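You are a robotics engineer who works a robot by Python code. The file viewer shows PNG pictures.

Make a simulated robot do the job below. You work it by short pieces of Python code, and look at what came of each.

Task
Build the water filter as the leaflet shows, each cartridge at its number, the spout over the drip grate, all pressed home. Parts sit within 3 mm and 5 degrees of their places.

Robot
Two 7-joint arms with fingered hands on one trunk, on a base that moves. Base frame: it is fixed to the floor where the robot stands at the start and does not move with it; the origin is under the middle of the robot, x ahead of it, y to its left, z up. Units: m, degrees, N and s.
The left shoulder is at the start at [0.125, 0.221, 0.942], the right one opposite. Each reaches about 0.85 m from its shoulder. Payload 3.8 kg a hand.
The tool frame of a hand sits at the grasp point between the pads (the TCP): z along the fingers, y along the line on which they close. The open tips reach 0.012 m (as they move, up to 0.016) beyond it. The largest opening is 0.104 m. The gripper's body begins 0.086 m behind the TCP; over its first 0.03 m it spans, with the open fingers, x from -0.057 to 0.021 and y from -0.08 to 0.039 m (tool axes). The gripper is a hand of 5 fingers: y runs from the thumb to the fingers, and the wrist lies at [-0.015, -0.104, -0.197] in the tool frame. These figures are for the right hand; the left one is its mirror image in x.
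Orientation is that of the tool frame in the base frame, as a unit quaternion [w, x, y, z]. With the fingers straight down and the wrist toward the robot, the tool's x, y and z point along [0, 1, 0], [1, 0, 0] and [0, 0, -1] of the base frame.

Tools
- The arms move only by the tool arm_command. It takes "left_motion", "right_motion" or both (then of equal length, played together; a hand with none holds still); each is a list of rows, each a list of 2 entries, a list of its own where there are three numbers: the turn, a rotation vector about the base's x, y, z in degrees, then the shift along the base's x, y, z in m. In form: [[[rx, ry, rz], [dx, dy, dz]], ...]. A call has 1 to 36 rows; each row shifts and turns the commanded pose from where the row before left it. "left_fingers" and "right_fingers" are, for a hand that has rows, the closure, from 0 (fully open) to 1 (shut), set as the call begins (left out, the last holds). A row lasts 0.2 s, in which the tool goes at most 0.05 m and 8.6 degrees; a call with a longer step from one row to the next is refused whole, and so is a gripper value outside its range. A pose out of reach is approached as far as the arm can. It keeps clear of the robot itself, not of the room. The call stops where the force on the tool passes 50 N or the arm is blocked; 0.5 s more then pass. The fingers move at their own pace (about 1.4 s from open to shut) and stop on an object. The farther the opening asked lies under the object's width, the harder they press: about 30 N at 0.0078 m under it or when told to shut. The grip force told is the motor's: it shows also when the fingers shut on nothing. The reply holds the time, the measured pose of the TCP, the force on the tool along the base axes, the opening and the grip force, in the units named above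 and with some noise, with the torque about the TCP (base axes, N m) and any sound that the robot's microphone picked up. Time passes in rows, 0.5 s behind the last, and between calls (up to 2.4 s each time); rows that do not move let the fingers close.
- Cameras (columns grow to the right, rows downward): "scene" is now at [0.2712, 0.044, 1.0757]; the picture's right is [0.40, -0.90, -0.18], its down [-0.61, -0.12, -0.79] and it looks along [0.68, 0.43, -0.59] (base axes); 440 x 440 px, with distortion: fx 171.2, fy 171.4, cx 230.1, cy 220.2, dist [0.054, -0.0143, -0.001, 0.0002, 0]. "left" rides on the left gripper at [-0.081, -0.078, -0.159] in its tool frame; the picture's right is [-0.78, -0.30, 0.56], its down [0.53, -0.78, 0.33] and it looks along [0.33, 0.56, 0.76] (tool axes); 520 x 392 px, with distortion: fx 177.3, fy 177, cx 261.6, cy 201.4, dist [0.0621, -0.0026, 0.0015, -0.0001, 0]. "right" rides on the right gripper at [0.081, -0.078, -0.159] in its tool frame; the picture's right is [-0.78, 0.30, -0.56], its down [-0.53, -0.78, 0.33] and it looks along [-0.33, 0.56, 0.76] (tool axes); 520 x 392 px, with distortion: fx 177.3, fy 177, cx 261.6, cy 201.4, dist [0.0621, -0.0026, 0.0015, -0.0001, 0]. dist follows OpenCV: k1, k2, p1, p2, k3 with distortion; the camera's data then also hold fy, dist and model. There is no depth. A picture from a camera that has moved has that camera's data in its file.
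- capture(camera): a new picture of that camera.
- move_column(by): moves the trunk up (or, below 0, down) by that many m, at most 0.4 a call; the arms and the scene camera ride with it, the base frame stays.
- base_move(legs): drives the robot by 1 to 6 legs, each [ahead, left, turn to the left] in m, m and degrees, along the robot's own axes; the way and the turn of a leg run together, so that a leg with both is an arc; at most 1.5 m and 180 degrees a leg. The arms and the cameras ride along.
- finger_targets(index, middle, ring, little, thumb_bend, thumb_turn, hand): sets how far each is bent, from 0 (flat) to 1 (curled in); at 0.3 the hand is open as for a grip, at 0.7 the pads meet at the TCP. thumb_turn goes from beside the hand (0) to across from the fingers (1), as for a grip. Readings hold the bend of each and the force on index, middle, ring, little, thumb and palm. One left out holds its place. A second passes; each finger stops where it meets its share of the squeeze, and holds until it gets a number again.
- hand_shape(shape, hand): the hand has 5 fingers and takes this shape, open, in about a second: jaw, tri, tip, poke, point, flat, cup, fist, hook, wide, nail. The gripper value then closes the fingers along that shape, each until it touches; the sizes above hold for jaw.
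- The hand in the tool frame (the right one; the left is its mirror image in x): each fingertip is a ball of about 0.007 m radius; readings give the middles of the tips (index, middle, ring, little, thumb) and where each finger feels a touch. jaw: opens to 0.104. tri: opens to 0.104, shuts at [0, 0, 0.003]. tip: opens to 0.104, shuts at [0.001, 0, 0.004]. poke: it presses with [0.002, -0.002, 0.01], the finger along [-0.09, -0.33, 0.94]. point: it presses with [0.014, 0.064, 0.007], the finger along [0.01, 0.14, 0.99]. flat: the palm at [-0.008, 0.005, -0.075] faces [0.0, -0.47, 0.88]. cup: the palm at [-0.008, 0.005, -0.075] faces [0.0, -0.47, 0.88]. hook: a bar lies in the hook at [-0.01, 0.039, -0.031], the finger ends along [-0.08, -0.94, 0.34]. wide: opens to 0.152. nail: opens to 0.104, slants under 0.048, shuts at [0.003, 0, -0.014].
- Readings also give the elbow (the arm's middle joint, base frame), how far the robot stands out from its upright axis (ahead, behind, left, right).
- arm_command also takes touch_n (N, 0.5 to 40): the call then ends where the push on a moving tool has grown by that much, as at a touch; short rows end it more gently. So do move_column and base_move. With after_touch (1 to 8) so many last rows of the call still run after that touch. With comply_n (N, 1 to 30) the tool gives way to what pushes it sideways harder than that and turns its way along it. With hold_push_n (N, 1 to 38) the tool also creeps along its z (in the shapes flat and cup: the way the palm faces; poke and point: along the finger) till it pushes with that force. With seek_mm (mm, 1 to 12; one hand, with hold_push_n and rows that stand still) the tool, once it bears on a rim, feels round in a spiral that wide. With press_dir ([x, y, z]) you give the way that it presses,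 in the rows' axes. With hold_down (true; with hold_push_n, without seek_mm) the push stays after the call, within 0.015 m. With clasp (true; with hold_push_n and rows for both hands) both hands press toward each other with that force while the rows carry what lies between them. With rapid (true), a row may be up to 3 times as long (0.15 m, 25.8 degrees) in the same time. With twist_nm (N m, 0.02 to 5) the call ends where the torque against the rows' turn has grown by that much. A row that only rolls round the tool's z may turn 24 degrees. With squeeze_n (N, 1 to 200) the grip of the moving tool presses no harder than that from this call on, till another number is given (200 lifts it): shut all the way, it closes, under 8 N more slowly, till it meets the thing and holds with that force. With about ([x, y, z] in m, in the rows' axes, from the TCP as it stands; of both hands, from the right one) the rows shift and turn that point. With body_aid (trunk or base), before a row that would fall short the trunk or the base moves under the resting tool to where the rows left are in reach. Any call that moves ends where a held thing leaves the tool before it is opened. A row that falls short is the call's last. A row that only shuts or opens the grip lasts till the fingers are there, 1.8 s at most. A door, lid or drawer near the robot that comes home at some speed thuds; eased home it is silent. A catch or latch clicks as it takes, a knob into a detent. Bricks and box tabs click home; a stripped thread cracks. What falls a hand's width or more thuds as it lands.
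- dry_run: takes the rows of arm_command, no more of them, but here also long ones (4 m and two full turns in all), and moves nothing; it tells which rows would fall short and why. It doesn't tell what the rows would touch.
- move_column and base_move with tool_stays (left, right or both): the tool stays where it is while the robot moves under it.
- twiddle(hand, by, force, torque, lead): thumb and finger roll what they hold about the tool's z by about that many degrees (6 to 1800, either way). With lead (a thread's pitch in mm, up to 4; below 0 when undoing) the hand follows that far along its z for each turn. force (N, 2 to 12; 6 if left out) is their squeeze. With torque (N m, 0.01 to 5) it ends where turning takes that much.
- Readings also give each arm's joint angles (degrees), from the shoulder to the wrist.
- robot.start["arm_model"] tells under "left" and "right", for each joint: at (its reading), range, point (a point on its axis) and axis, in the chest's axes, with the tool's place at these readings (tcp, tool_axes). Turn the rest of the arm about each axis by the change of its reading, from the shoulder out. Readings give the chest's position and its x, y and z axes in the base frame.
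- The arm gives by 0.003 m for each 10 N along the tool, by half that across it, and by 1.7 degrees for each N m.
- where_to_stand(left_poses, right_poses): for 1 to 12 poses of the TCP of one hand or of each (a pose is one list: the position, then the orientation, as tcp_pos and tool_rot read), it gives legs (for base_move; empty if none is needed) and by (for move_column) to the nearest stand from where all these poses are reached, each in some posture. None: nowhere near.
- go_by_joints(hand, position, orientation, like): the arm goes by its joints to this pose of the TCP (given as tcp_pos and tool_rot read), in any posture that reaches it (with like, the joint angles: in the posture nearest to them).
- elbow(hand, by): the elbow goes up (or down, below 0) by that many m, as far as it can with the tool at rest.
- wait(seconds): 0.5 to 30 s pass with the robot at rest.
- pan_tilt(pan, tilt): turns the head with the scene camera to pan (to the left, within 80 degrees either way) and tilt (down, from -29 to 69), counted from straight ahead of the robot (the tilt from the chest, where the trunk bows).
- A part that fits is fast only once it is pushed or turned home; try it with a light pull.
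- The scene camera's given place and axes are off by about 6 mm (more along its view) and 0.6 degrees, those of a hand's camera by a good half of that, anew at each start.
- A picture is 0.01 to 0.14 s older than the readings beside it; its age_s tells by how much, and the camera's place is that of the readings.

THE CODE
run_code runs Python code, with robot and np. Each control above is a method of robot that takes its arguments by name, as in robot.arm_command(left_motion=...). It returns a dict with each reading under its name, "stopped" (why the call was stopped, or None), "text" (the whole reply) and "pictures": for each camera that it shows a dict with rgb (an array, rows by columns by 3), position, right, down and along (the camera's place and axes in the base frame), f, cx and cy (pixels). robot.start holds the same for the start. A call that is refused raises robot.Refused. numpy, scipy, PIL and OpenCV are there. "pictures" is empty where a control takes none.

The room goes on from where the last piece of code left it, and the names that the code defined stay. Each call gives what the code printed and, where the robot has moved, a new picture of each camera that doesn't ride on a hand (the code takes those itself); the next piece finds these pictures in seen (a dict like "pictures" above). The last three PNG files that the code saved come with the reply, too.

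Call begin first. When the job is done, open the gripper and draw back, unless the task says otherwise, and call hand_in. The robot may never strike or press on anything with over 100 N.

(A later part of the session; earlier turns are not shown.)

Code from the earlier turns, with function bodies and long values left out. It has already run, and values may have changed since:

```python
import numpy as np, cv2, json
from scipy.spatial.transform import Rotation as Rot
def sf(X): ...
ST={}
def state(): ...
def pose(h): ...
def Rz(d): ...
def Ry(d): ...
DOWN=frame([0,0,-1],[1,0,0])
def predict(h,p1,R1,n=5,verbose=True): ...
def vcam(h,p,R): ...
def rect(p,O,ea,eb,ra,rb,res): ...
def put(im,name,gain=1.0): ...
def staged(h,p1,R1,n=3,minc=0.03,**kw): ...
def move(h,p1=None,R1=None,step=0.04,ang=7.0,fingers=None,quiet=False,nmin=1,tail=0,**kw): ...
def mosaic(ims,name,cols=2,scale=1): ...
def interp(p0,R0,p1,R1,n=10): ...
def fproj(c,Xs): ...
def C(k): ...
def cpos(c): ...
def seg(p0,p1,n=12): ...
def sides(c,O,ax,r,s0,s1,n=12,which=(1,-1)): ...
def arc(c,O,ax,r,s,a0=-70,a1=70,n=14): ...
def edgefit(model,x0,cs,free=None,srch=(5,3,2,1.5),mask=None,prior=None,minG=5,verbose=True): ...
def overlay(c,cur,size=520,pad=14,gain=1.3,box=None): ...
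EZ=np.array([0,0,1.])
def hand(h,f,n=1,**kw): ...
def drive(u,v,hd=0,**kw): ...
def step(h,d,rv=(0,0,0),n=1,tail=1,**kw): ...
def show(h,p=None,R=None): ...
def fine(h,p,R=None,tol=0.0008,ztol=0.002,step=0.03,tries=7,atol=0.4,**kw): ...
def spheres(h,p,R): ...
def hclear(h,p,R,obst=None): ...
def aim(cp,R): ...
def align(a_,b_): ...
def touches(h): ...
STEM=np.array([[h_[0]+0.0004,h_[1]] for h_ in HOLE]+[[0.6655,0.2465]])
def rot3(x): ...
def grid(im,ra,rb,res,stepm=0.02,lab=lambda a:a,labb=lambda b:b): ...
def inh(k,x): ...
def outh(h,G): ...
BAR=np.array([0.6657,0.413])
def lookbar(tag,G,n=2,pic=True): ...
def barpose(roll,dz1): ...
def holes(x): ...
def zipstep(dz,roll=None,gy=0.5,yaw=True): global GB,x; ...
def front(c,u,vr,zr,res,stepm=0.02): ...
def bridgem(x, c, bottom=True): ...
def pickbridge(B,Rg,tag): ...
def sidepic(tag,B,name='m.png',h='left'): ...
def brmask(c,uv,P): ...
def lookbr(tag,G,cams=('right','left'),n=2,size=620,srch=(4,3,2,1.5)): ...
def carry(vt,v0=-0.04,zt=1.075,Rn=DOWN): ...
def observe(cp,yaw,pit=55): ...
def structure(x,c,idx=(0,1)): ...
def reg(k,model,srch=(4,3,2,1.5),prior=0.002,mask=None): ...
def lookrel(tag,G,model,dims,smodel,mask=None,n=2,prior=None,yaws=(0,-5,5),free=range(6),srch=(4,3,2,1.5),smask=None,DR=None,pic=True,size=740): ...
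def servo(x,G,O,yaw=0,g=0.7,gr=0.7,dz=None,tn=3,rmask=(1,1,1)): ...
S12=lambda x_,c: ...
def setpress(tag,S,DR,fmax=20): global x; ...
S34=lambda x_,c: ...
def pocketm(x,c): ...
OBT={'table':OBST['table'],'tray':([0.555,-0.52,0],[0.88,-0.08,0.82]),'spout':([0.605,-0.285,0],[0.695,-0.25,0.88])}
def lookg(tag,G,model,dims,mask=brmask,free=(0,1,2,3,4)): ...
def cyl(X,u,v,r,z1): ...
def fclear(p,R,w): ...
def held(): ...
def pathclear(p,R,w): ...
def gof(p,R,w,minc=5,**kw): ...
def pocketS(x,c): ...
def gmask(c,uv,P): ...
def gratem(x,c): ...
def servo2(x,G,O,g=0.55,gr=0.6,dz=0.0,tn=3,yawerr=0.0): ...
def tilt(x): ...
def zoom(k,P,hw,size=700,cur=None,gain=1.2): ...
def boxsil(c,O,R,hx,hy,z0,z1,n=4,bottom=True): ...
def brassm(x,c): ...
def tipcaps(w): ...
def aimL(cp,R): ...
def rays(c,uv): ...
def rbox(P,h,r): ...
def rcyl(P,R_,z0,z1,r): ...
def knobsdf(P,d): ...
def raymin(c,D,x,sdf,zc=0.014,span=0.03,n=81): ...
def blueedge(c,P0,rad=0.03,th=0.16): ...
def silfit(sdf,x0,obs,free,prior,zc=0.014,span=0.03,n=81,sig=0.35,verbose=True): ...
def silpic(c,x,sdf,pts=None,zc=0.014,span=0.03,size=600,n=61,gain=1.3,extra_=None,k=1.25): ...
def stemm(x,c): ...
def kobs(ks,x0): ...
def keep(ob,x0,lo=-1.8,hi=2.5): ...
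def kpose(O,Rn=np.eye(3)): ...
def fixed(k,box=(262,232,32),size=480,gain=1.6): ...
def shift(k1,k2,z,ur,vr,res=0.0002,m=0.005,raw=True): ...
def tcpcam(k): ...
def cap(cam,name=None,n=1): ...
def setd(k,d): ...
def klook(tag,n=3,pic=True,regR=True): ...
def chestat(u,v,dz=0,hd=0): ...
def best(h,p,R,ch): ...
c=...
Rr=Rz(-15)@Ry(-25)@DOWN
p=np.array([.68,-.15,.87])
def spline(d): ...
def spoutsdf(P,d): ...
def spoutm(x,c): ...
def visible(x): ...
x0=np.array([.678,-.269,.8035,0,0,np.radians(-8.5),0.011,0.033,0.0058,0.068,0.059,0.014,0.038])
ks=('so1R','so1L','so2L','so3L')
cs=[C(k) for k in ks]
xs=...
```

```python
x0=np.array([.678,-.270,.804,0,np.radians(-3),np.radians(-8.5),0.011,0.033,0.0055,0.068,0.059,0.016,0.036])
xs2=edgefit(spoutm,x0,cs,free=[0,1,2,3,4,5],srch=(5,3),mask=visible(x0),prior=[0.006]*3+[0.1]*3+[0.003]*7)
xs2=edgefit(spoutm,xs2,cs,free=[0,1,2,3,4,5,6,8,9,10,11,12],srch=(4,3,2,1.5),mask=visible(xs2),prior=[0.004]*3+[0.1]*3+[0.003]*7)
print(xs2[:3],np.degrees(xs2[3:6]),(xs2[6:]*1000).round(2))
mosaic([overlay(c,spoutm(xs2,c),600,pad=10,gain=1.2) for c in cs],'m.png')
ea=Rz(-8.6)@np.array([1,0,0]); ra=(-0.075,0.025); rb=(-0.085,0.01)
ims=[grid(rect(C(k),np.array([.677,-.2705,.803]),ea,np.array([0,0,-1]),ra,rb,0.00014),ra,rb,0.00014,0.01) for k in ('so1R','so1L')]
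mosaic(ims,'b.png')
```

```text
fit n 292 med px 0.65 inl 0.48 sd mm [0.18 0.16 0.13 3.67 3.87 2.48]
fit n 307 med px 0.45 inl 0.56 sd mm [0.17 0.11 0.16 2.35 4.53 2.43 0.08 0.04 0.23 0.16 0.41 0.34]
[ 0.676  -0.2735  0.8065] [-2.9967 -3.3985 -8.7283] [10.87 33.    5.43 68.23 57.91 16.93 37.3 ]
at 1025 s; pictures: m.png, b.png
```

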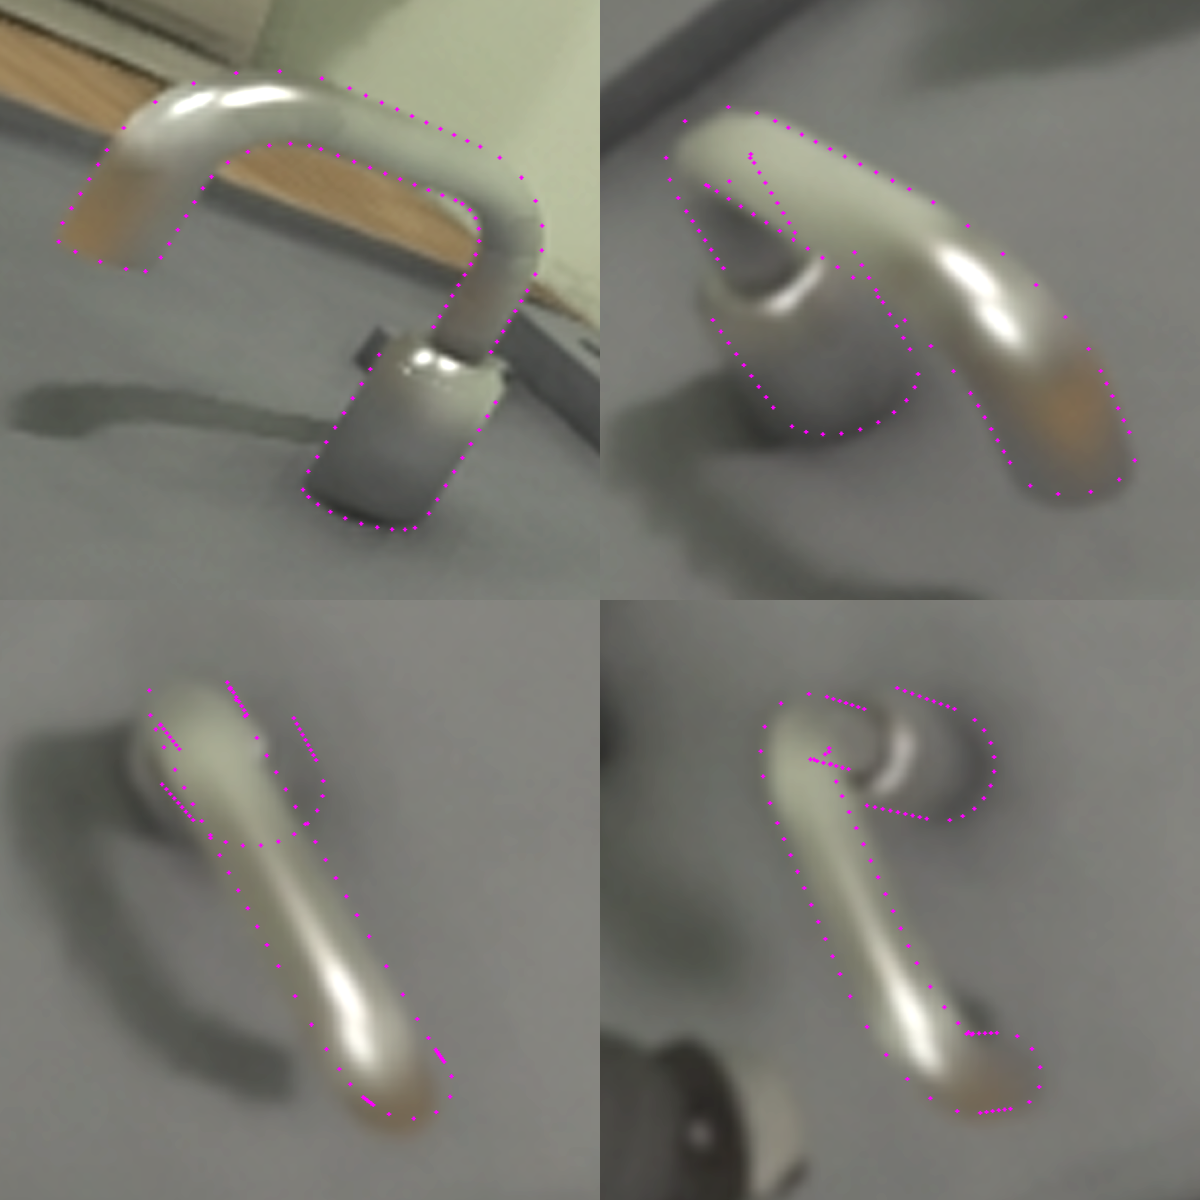

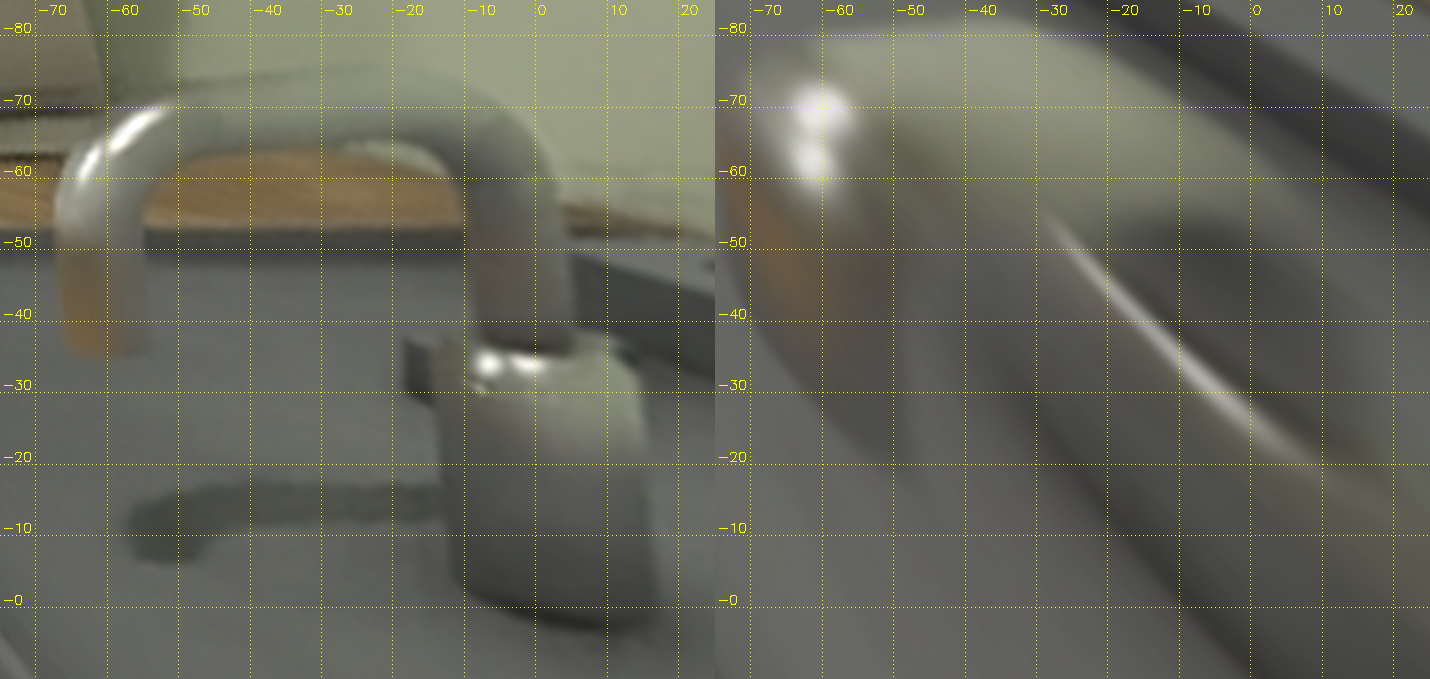

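```python
def multi(model,n0,cs):
    ids={id(c):i for i,c in enumerate(cs)}
    def m(x,c):
        i=ids[id(c)]; y=np.array(x[:n0]); y[:3]+=x[n0+3*i:n0+3*i+3]; return model(y,c)
    return m
cap('right','so3R',3)
ks=('so1R','so1L','so2L','so3L'); cs=[C(k) for k in ks]; mm=multi(spoutm,13,cs)
x0=np.r_[.677,-.271,.805,np.radians(-0.6),np.radians(-4),np.radians(-8.6),0.011,0.033,0.0055,0.068,0.058,0.016,0.037,np.zeros(12)]
pri=[0.004]*3+[0.1]*3+[0.001,0.002,0.001,0.003,0.003,0.003,0.003]+[0.0009]*12
xs3=edgefit(mm,x0,cs,free=[0,1,2,3,4,5]+list(range(13,25)),srch=(4,3),mask=visible(x0[:13]),prior=pri)
xs3=edgefit(mm,xs3,cs,free=[0,1,2,3,4,5,6,8,9,10,11,12]+list(range(13,25)),srch=(3,2,1.5,1.5),mask=visible(xs3[:13]),prior=pri)
print(xs3[:3],np.degrees(xs3[3:6]),(xs3[6:13]*1000).round(2),(xs3[13:]*1000).round(1).reshape(-1,3)); Rs=rot3(xs3[3:6]); print('axis',Rs[:,2],'in own frame',Rz(8.6)@Rs[:,2])
mosaic([overlay(c,mm(xs3,c),600,pad=10,gain=1.2) for c in cs],'m.png')
```

```text
fit n 315 med px 0.31 inl 0.69 sd mm [0.51 0.56 0.78 3.23 2.92 1.96 0.55 0.65 0.8  0.56 0.57 0.74 0.51 0.56 0.88 0.51 0.59 1.1 ]
fit n 288 med px 0.16 inl 0.84 sd mm [0.72 0.49 0.89 2.86 4.5  1.76 0.1  0.04 0.39 0.27 0.48 0.41 0.56 0.69 0.66 0.55 0.62 0.64 0.52 0.5  0.9  0.5  0.51 0.8 ]
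[ 0.6766 -0.2709  0.8049] [-0.7235 -5.2924 -8.8714] [10.98 33.    5.45 69.45 57.54 17.7  39.34] [[ 0.4 -1.5  1.6]
 [-0.3 -0.2  0.4]
 [-0.5  1.5  0.3]
 [ 0.4  0.2 -2.4]]
axis [-0.0909  0.0197  0.9957] in own frame [-0.0928  0.0059  0.9957]
at 1025 s; pictures: m.png
```

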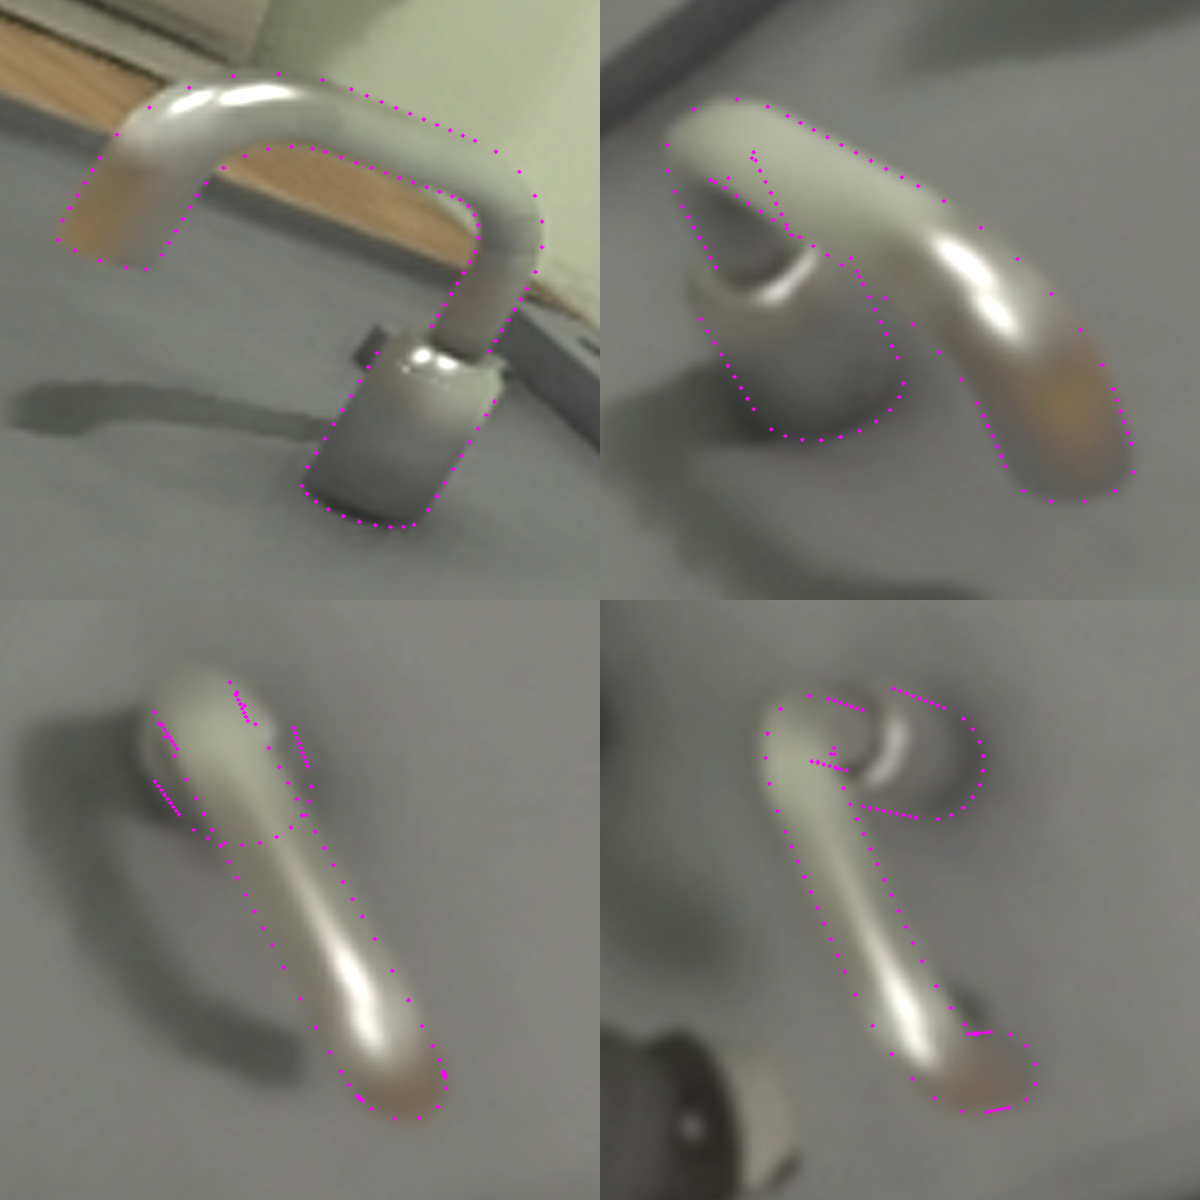

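```python
SD=[0.011,0.034,0.0055,0.0695,0.058,0.017,0.0395]
Os=xs3[:3].copy(); Rs=rot3(xs3[3:6]); Rg=Rs@DOWN
hand('left',0.17,n=2)
tp=np.array(ST['left_fingertips']); mid=((tp[0]+tp[1])/2+tp[4])/2
Tg=Os+Rs@np.array([-0.0305,0,0.0475])-Rg@mid; print(mid,Tg)
ax=Rs[:,2]
fine('left',Tg+ax*0.045,Rg,tries=2)
r=fine('left',Tg+ax*0.02,Rg,step=0.008,touch_n=2.5,tries=1)
def slook(tag,x0,free=range(6),n=2,pic=True,srch=(4,3,2,1.5)):
    for cam in ('left','right'): cap(cam,tag+cam[0].upper(),n)
    cs=[C(tag+'L'),C(tag+'R')]; mm=multi(spoutm,13,cs); y0=np.r_[x0[:6],SD,np.zeros(6)]
    y=edgefit(mm,y0,cs,free=list(free)+list(range(13,19)),srch=srch,mask=visible(y0[:13]),prior=[0.003]*3+[0.05]*3+[0.001]*7+[0.0008]*6,verbose=False)
    print(tag,y[:3],np.degrees(y[3:6]).round(1),(y[13:]*1000).round(1))
    if pic: mosaic([overlay(c,mm(y,c),740,pad=22,gain=1.3) for c in cs],'m.png')
    return y
y=slook('so4',xs3)
p,Rr=pose('left'); yl=y[:3]+y[13:16]; print('grip point in hand',(Rr.T@(yl+rot3(y[3:6])@[-0.0305,0,0.0475]-p)*1000).round(1),'outlet',(Rr.T@(yl+rot3(y[3:6])@[-0.058,0,0.0475]-p)*1000).round(1),'riser',(Rr.T@(yl+rot3(y[3:6])@[0,0,0.0475]-p)*1000).round(1))
```

```text
left closure 0.17 w 0.0856 g 0.0 ff [0.1, 0.1, 0.1, 0.0, 0.0, 0.0] F [-0.7  0.6 -0.3] stop None
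   tips [[-8.7, 49.8, 3.8], [8.7, 50.3, 4.5], [24.9, -8.4, -54.9], [35.7, -7.9, -62.4], [-0.4, -51.8, 2.3]] bend [0.37, 0.37, 0.95, 0.96, 0.37, 0.98]
[-0.0002 -0.0009  0.0032] [ 0.6429 -0.2652  0.8527]
left at [ 0.6416 -0.2665  0.8985] err [ 2.8 -2.2  1. ] rot [ 0.3 -0.  -0.2] F [-0.8  0.2 -0.4] M [-0.01 -0.04  0.  ] w 0.0862 g 0.0 q [17, 28, -37, 105, 10, -63, 34] clr 0.161 
left at [ 0.6404 -0.2651  0.8731] err [-0.7 -0.3  0.5] rot [-0.  -0.2  0.3] F [ 0.6  0.7 -0.4] M [-0.    0.02  0.03] w 0.0862 g 0.0 q [16, 27, -37, 101, 8, -59, 35] clr 0.135 
so4 [ 0.677  -0.2718  0.8069] [-1.2 -5.4 -8.6] [-0.8  0.3 -0.5  0.8 -0.4  0.6]
grip point in hand [-0.2 -0.6 22.4] outlet [ -0.3 -28.1  22.3] riser [-0.2 29.9 22.4]
at 1029 s; pictures: scene, m.png
```

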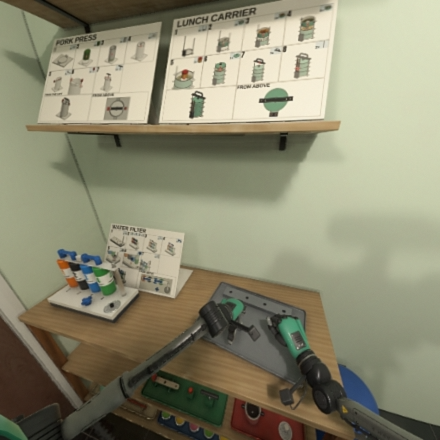

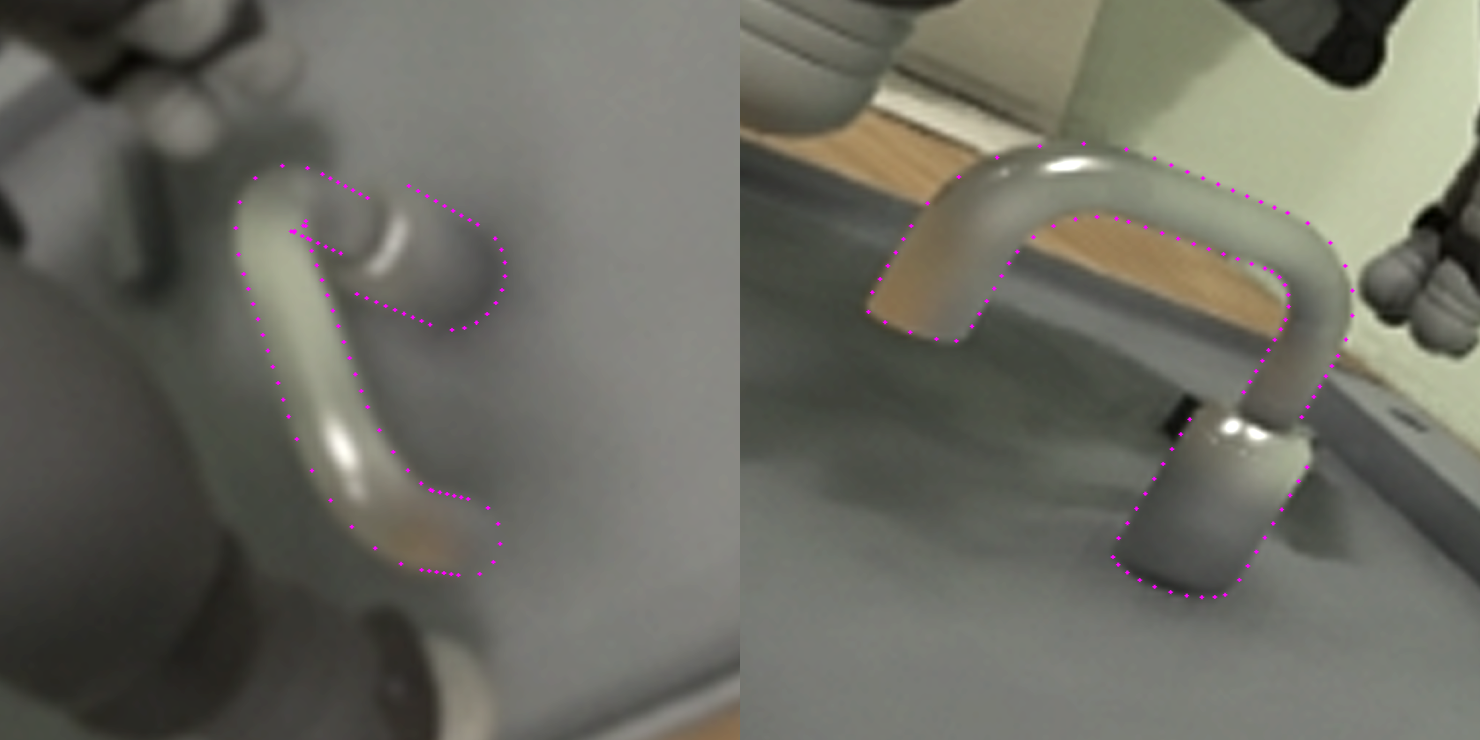

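```python
r=step('left',-ax*0.0192,n=6,tail=2,touch_n=2.5); print(r['stopped'])
def inhand(y):
    p,Rr=pose('left'); yl=y[:3]+y[13:16]; R_=rot3(y[3:6]); print('outlet',(Rr.T@(yl+R_@[-0.058,0,0.0475]-p)*1000).round(1),'riser',(Rr.T@(yl+R_@[0,0,0.0475]-p)*1000).round(1),'rel rot',np.degrees(Rot.from_matrix(Rr@DOWN.T@R_.T).as_rotvec()).round(1))
y=slook('so5',y); inhand(y)
hand('left',0.27,n=2); y=slook('so5',y); inhand(y)
```

```text
None
so5 [ 0.677  -0.2717  0.8067] [-0.9 -5.4 -8.7] [-0.8  0.4 -0.7  0.8 -0.4  0.7]
outlet [ -0.5 -28.4   3.6] riser [-0.6 29.6  3.7] rel rot [ 0.1 -0.1  0.1]
left closure 0.27 w 0.076 g 0.1 ff [0.0, 0.0, 0.1, 0.0, 0.0, 0.0] F [-0.3  0.   0.5] stop None
   tips [[-8.8, 45.2, 4.6], [9.4, 45.0, 3.3], [24.7, -6.8, -56.3], [35.7, -7.9, -62.4], [-0.1, -45.4, 2.9]] bend [0.41, 0.41, 0.95, 0.96, 0.41, 0.99]
so5 [ 0.6769 -0.2717  0.8068] [-0.8 -5.4 -8.6] [-0.8  0.4 -0.6  0.8 -0.4  0.6]
outlet [ -0.6 -28.5   3.5] riser [-0.6 29.5  3.7] rel rot [ 0.1 -0.1  0. ]
at 1032 s; pictures: scene, m.png
```

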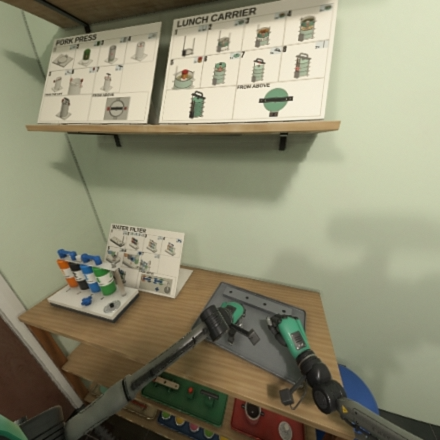

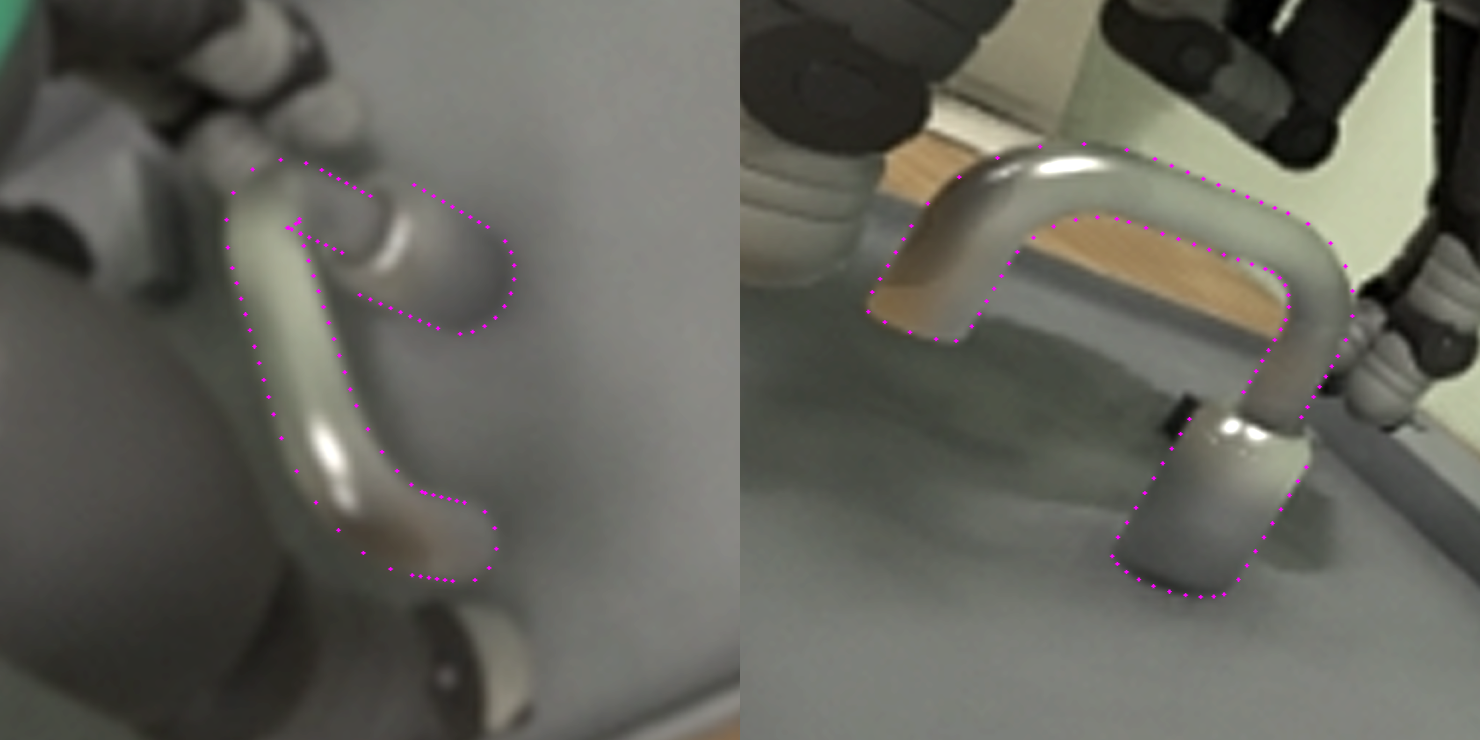

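```python
hand('left',1.0,n=6,squeeze_n=7); hand('left',1.0,n=3,squeeze_n=7); print(touches('left')); show('left')
y=slook('so6',y); inhand(y)
```

```text
left closure 1.0 w 0.0597 g 7.1 ff [3.7, 2.4, 0.0, 0.0, 6.1, 0.1] F [-0.3  0.3  0. ] stop None
   tips [[-9.4, 36.2, 3.4], [8.9, 34.6, 3.5], [25.1, -6.7, -63.1], [35.9, -7.7, -68.2], [-0.5, -39.2, 2.6]] bend [0.47, 0.49, 1.0, 1.0, 0.46, 1.0]
left closure 1.0 w 0.0597 g 7.6 ff [3.8, 2.2, 0.0, 0.1, 6.1, 0.1] F [ 0.6 -0.5  0.7] stop None
   tips [[-9.4, 36.2, 3.4], [8.9, 34.6, 3.5], [25.3, -4.0, -66.4], [37.2, -4.9, -69.9], [-0.5, -39.2, 2.6]] bend [0.47, 0.49, 1.0, 1.0, 0.46, 1.0]
['left_touch: [[-0.0051, 0.0333, 0.0041], [0.0041, 0.033, 0.0043], -, -, [-0.0001, -0.0328, 0.003]]']
left at [ 0.6423 -0.2652  0.8544]   F [ 0.6 -0.5  0.7] M [-0.    0.02 -0.03] w 0.0597 g 7.6 q [15, 26, -38, 98, 7, -56, 35] clr 0.116 
so6 [ 0.6771 -0.272   0.8075] [-1.4 -7.  -9.1] [-0.9  0.2 -0.2  0.9 -0.2  0.3]
outlet [ -0.3 -29.5   4.4] riser [-0.8 28.5  2.8] rel rot [0.8 1.5 0.5]
at 1034 s; pictures: scene, m.png
```

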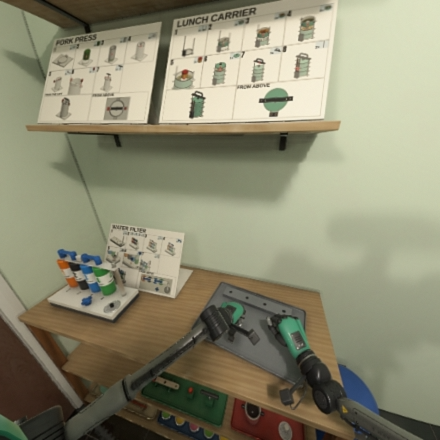

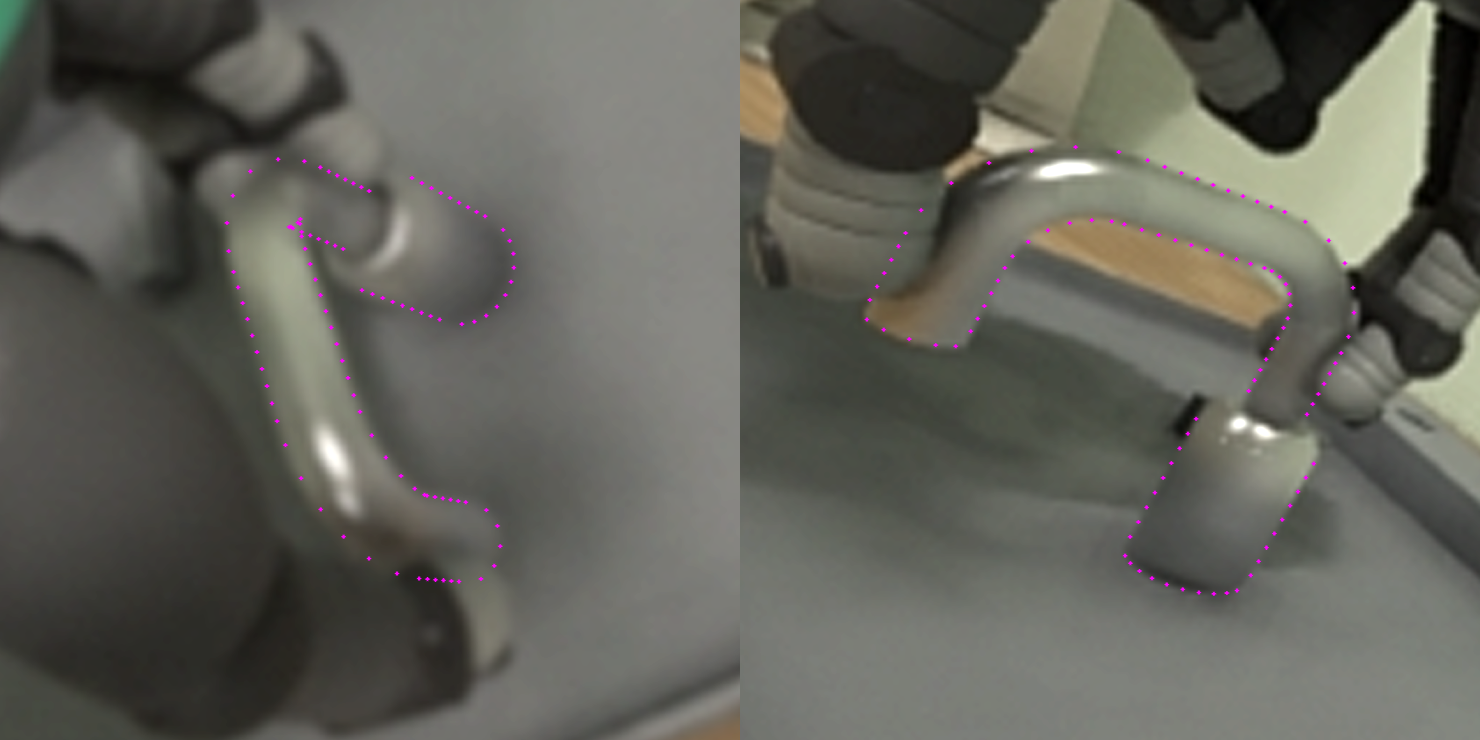

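```python
def sG(y):
    p,Rr=pose('left'); return (Rr.T@(y[:3]+y[13:16]-p),Rr.T@rot3(y[3:6]))
def sstep(G,d,rv,n=3,tn=3,tail=1):
    p,Rr=pose('left'); arm=Rr@G[0]; rv=np.array(rv,float); e=np.array(d)+arm-rot3(rv)@arm
    r=step('left',e,rv=np.degrees(rv),n=n,tail=tail,touch_n=tn)
    print('F',sf(r['left_contact_force']).round(1),'w',r['left_gripper_width'],'ff',r['left_finger forces'],touches('left'),(r['stopped'] or '')[:60]); return r
def upr(y): return Rot.from_matrix(align(rot3(y[3:6])[:,2],EZ)).as_rotvec()
Gs=sG(y)
sstep(Gs,[0,0,0.005],upr(y)*0.5,n=4)
y=slook('so7',outh('left',Gs),pic=False); inhand(y); Gs=sG(y)
if held():
    sstep(Gs,[0,0,0.012],upr(y)*0.4,n=5); y=slook('so7',outh('left',Gs),pic=False); inhand(y); Gs=sG(y)
if held():
    sstep(Gs,[0,0,0.02],[0,0,0],n=6); y=slook('so7',outh('left',Gs)); inhand(y); Gs=sG(y)
put(np.asarray(C('so7R')['rgb']),'a.png')
```

```text
F [ 0.3  0.5 -0.9] w 0.0597 ff [3.8, 2.4, 0.1, 0.0, 6.1, 0.0] ['left_touch: [[-0.0051, 0.0336, 0.0035], [0.0035, 0.0318, 0.0038], -, -, [-0.0001, -0.0333, 0.0029]]'] 
so7 [ 0.6743 -0.2741  0.8118] [-1.7 -2.3 -7.9] [-1.   0.1 -0.2  0.9 -0.2  0.2]
outlet [ -1.8 -30.4   4. ] riser [-0.9 27.6  3.5] rel rot [ 1.7  0.2 -0.8]
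F [-0.2  0.5 -0.7] w 0.0597 ff [3.8, 2.5, 0.0, 0.0, 6.0, 0.1] ['left_touch: [[-0.0055, 0.033, 0.0041], [0.0043, 0.0324, 0.004], -, -, [0.0004, -0.0332, 0.003]]'] 
so7 [ 0.6761 -0.2721  0.8245] [ 0.9 -2.7 -8.9] [-0.9  0.  -0.   1.2  0.   0.1]
outlet [ -0.8 -29.4   3.9] riser [-1.  28.6  2.3] rel rot [-0.2  1.6  0.2]
F [-0.7  0.2 -0.2] w 0.0589 ff [4.3, 2.9, 0.0, 0.0, 6.1, 0.0] ['left_touch: [[-0.0046, 0.033, 0.004], [0.0039, 0.032, 0.0046], -, -, [0.0003, -0.0331, 0.003]]'] 
so7 [ 0.6749 -0.2729  0.8453] [ 1.2 -2.2 -9.6] [-0.8  0.4  0.5  0.9 -0.4 -0.4]
outlet [ -0.7 -29.3   2.6] riser [-1.7 28.7  1.6] rel rot [-0.5  1.1  0.9]
at 1039 s; pictures: scene, m.png, a.png
```

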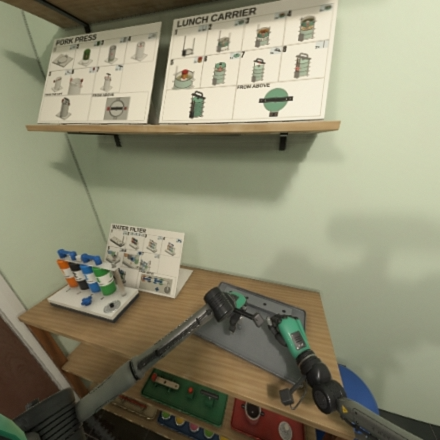

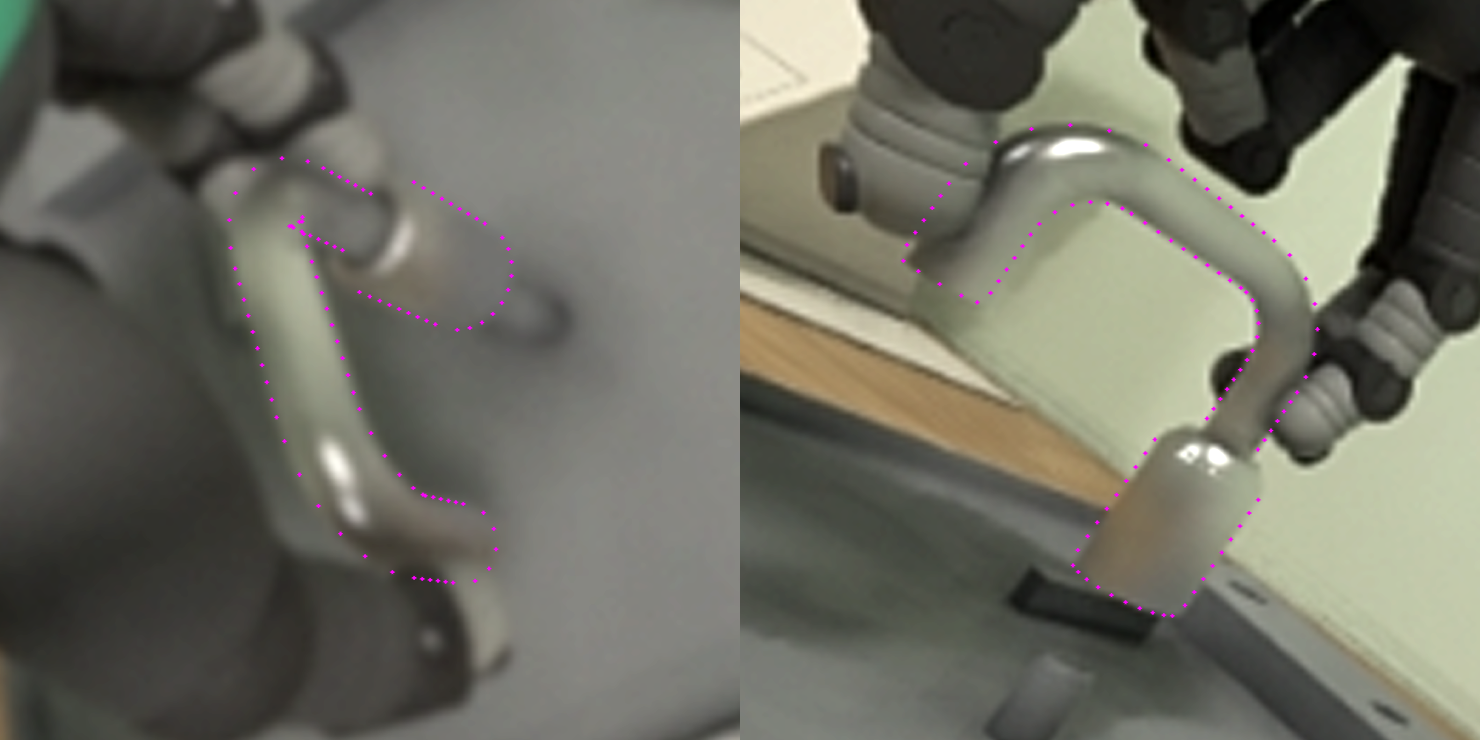

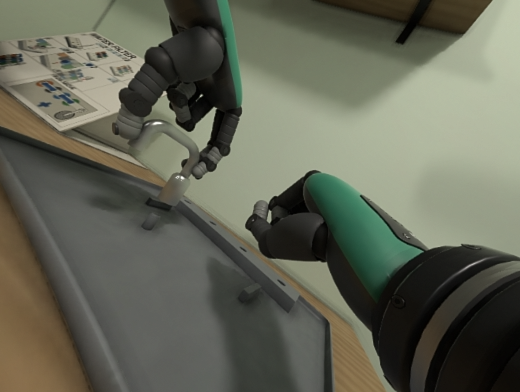

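```python
Rn=Gs[1].T; print(np.degrees(Rot.from_matrix(Rn@DOWN.T).as_rotvec()),Gs[0])
ok=carry(0.2465,v0=-0.04,zt=1.09,Rn=Rn); print(ok); show('left'); show('right'); print(ST['left_finger forces'])
for cp,yaw in [([.46,.13,1.04],25),([.50,.10,1.04],35),([.53,.08,1.05],42),([.43,.20,1.03],10)]:
    Rr=Rz(yaw)@Ry(-55)@DOWN; p=aim(cp,Rr); c=vcam('right',p,Rr)
    PL,rl=spheres('left',np.array([.6365,.2465,1.05]),Rn); PR,rr_=spheres('right',p,Rr); dd=(np.linalg.norm(PL[:,None]-PR[None],axis=2)-rl[:,None]-rr_[None]).min()
    print(cp,yaw,'tcp',p,'clr',round(hclear('right',p,Rr),3),'hands',round(dd,3),'px',fproj(c,np.array([[.6655,.2465,1.02],[.607,.2465,1.06]])).round(0).tolist()); predict('right',p,Rr)
```

```text
[-0.6573  0.9871  0.8943] [-0.0011  0.0295  0.0491]
left at [ 0.6096 -0.1252  0.9354] err [-0.4  2.9  0.4] 0.2 F [-0.5  0.6 -1.1] w 0.0573 g 6.6 q [8, 44, -20, 114, 26, -70, 33] 
{'wall': 0.523, 'handle': 0.465, 'back': 0.304, 'wshelf': 0.265, 'table': 0.201}
robot (array([ 0.1414, -0.3781]), 0.1999999999999993) stop None out [0.528, 0.378, 0.495, 0.517]
robot (array([ 0.1467, -0.2241]), 0.0) stop None out [0.531, 0.38, 0.492, 0.52]
robot (array([ 0.1448, -0.0519]), 0.1999999999999993) stop None out [0.532, 0.38, 0.502, 0.52]
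left at [0.6149 0.2466 1.1006] err [-0.1  0.1  0.6] 0.4 F [-1.3 -0.8 -0.6] w 0.058 g 6.3 q [24, 49, -8, 120, 44, -91, 28] 
{'wall': 0.169, 'handle': 0.128, 'back': 0.299, 'wshelf': 0.139, 'table': 0.341}
['left_touch: [[-0.0045, 0.033, 0.0041], [0.0039, 0.0317, 0.0044], -, -, [-0.0009, -0.0335, 0.0036]]']
True
left at [0.6149 0.2466 1.1006]   F [-1.3 -0.8 -0.6] M [-0.01  0.04 -0.04] w 0.058 g 6.3 q [24, 49, -8, 120, 44, -91, 28] clr 0.128 
right at [ 0.6047 -0.1474  0.9703]   F [0.4 0.1 0.2] M [0.02 0.   0.02] w 0.0963 g 0.0 q [27, 56, -76, 114, -73, -49, 121] clr 0.166 
[4.4, 3.2, 0.0, 0.1, 5.4, 0.1]
[0.46, 0.13, 1.04] 25 tcp [0.6528 0.1305 1.0127] clr 0.081 hands 0.064 px [[184.0, 173.0], [176.0, 119.0]]
pred right [ 39.   9. -79.  86. -56. -49.  95.] err 0.0 {'wall': 0.47, 'handle': 0.413, 'back': 0.334, 'wshelf': 0.315, 'table': 0.17}
[0.5, 0.1, 1.04] 35 tcp [0.6898 0.134  1.0127] clr 0.082 hands 0.066 px [[177.0, 170.0], [154.0, 101.0]]
pred right [ 46.  11. -79.  79. -58. -33. 106.] err 0.0 {'wall': 0.5, 'handle': 0.448, 'back': 0.288, 'wshelf': 0.303, 'table': 0.167}
[0.53, 0.08, 1.05] 42 tcp [0.7142 0.1369 1.0227] clr 0.084 hands 0.069 px [[163.0, 173.0], [126.0, 97.0]]
pred right [ 50.  11. -78.  73. -67. -22. 118.] err 0.0 {'wall': 0.511, 'handle': 0.474, 'back': 0.256, 'wshelf': 0.288, 'table': 0.167}
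[0.43, 0.2, 1.03] 10 tcp [0.6164 0.1506 1.0027] clr 0.067 hands 0.055 px [[200.0, 173.0], [211.0, 132.0]]
pred right [ 32.  -4. -79.  79. -63. -67.  91.] err 0.0 {'wall': 0.4, 'handle': 0.341, 'back': 0.379, 'wshelf': 0.341, 'table': 0.172}
at 1053 s; pictures: scene
```

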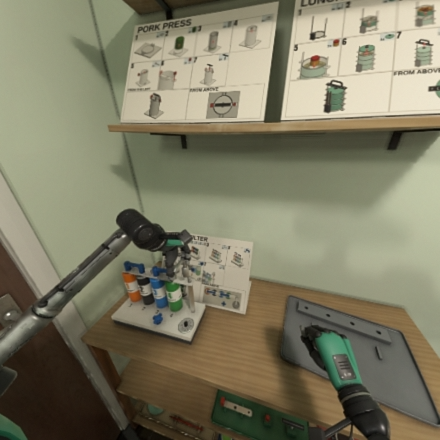

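```python
observe([.44,.19,1.035],12)
def postm(x,c):
    d=np.array(x[:3]); O=np.r_[STEM[4],0]+d; cur=[]
    cur+=sides(c,O,EZ,0.006,1.006,1.016,5)
    if c['cam']=='right':
        cur+=arc(c,O,EZ,0.0036,1.022,130,230,4)+sides(c,O,EZ,0.009,0.965,0.992,8)
        cur+=[seg(d+[BAR[0]-0.015,0.236,0.9972],d+[BAR[0]-0.015,0.285,0.9972],10)]
    else:
        cur+=arc(c,O,EZ,0.0065,1.0025,-80,80,9)+[seg(d+[BAR[0]-0.015,0.235,1.0025],d+[BAR[0]-0.015,0.27,1.0025],8)]+sides(c,O,EZ,0.009,0.93,0.97,8)
    return cur
pt=np.r_[STEM[4],1.034]-Rn@Gs[0]
move('left',pt+[-0.006,0,0.008],Rn,step=0.012,touch_n=3,tail=1)
for cam in ('left','right'): cap(cam,'sq1'+cam[0].upper(),3)
dL=reg('sq1L',postm,srch=(5,3,2,1.5)); dR=reg('sq1R',postm,srch=(5,3,2,1.5)); print(dL*1000,dR*1000)
cs=[C('sq1L'),C('sq1R')]; x0=np.r_[outh('left',Gs),SD]; x0[:3]-=dL
x=edgefit(spoutm,x0,cs,free=range(6),srch=(4,3,2,1.5),mask=visible(x0),prior=[0.003]*3+[0.06]*3+[0.001]*7); print(x0[:3],x[:3],np.degrees(x[3:6]))
mosaic([overlay(c,spoutm(x,c)+postm([0,0,0],c),740,pad=10,gain=1.3) for c in cs],'m.png'); put(np.asarray(cs[1]['rgb']),'a.png')
```

```text
obs clearance 0.065
right at [0.6281 0.1467 1.0083] err [ 0.  -0.5  0.6] 0.1 F [-0.2  0.1 -0.1] w 0.0963 g 0.0 q [32, -2, -77, 81, -62, -64, 91] 
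left at [0.6312 0.2456 1.093 ] err [ 0.4 -2.1  1.4] 0.5 F [ 1.1 -0.1 -1.2] w 0.058 g 6.5 q [26, 48, -11, 116, 43, -89, 26] 
[-2.0779 -1.1061  0.0969] [ 0.9102  0.7219 -1.772 ]
fit n 177 med px 0.41 inl 0.7 sd mm [0.2  0.22 0.17 4.02 3.89 2.92]
[0.6618 0.2451 1.0432] [0.6615 0.2454 1.0419] [-0.1555  1.2032  0.1971]
at 1060 s; pictures: scene, m.png, a.png
```

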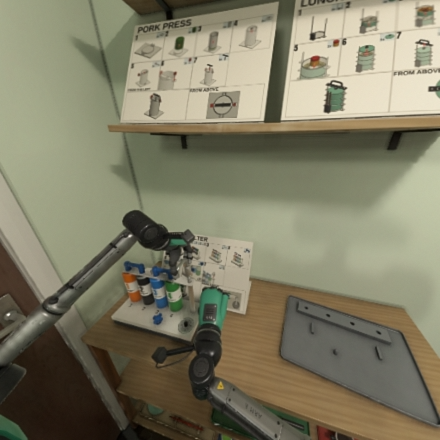

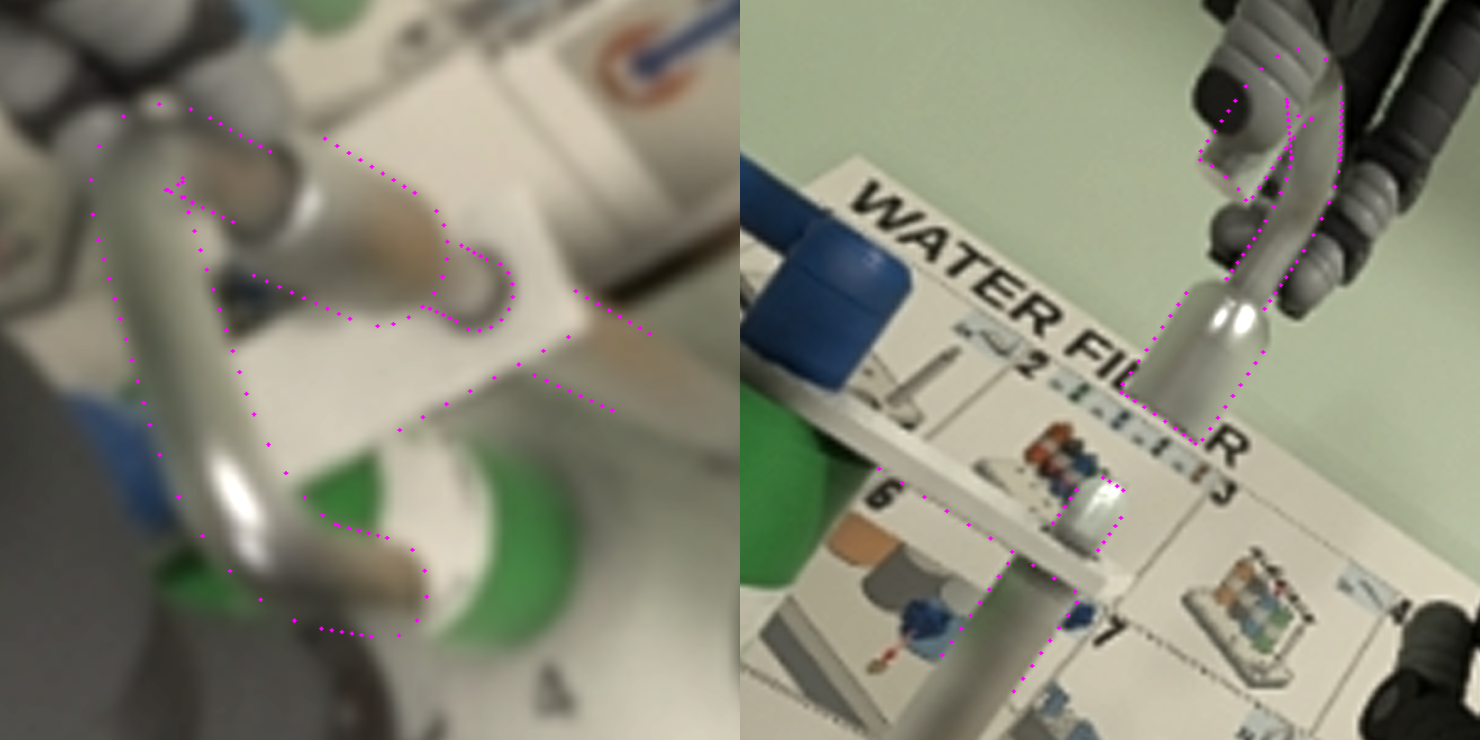

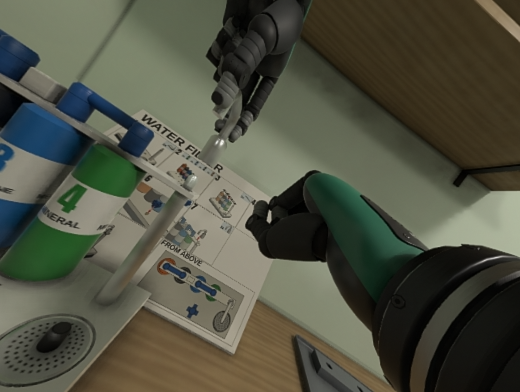

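```python
xr=x.copy(); xr[:3]+=dL; Gs=inh('sq1L',xr); DRs={'left':dL,'right':dR}
def plook(tag,n=2,pic=True,regR=False):
    for cam in ('left','right'): cap(cam,tag+cam[0].upper(),n)
    s,q=shift('sq1L',tag+'L',1.0025,(.646,.660),(.226,.246),res=0.0001,m=0.004); dl=dL+np.r_[s/1000,0]; setd(tag+'L',dl); setd(tag+'R',DRs['right'])
    if regR:
        e=edgefit(postm,[0,0,0],[C(tag+'R')],srch=(2,1.5),prior=[0.0007]*3,verbose=False); DRs['right']=DRs['right']+e; setd(tag+'R',DRs['right'])
    cs=[C(tag+'L'),C(tag+'R')]; x0=np.r_[outh('left',Gs),SD]; x0[:3]-=dl
    x=edgefit(spoutm,x0,cs,free=range(6),srch=(3,2,1.5),mask=visible(x0),prior=[0.002]*3+[0.04]*3+[0.001]*7,verbose=False)
    xr=x.copy(); xr[:3]+=dl; G=inh(tag+'L',xr)
    print('collar-post mm',((x[:3]-np.r_[STEM[4],1.0025])*1000).round(1),'rot',np.degrees(x[3:6]).round(1),'inhand',(G[0]*1000).round(1),'reg',s,q,'w',ST['left_gripper_width'],'F',sf(ST['left_contact_force']).round(1))
    if pic: mosaic([overlay(c,spoutm(x,c)+postm([0,0,0],c),740,pad=10,gain=1.3) for c in cs],'m.png')
    return x,G
def snudge(x,G,dz,g=0.9,gr=0.6,tn=3,n=None):
    rv=-np.array(x[3:6])*gr; d=np.r_[(STEM[4]-x[:2])*g,-dz]
    return sstep(G,d,rv,n=n or max(2,int(np.ceil(np.linalg.norm(d)/0.003))),tn=tn,tail=2)
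snudge(x,Gs,0.012); x,G=plook('sq2',regR=True,pic=False)
snudge(x,G,max(0,x[2]-1.026),g=0.7,gr=0.5); x,G=plook('sq3',regR=True)
```

```text
F [ 0.2 -0.5 -0.5] w 0.058 ff [4.5, 3.2, 0.0, 0.0, 5.6, 0.0] ['left_touch: [[-0.0049, 0.033, 0.0045], [0.0037, 0.0321, 0.0049], -, -, [-0.0015, -0.0331, 0.0031]]'] 
collar-post mm [ 0.5 -0.3 28.7] rot [ 0.1 -0.1  0.3] inhand [-1.2 28.9 48.7] reg [-0.3  1.4] 0.99 w 0.058 F [ 0.2 -0.5 -0.5]
F [ 0.3  0.4 -1.3] w 0.058 ff [4.5, 3.3, 0.0, 0.1, 5.4, 0.0] ['left_touch: [[-0.005, 0.0333, 0.0036], [0.0047, 0.0311, 0.0041], -, -, [-0.0003, -0.0329, 0.003]]'] 
collar-post mm [-3.4 -0.8 23.4] rot [-1.2  2.6  0.2] inhand [-2.4 26.3 51.3] reg [0.5 0.6] 0.98 w 0.058 F [ 0.3  0.4 -1.3]
at 1062 s; pictures: scene, m.png
```

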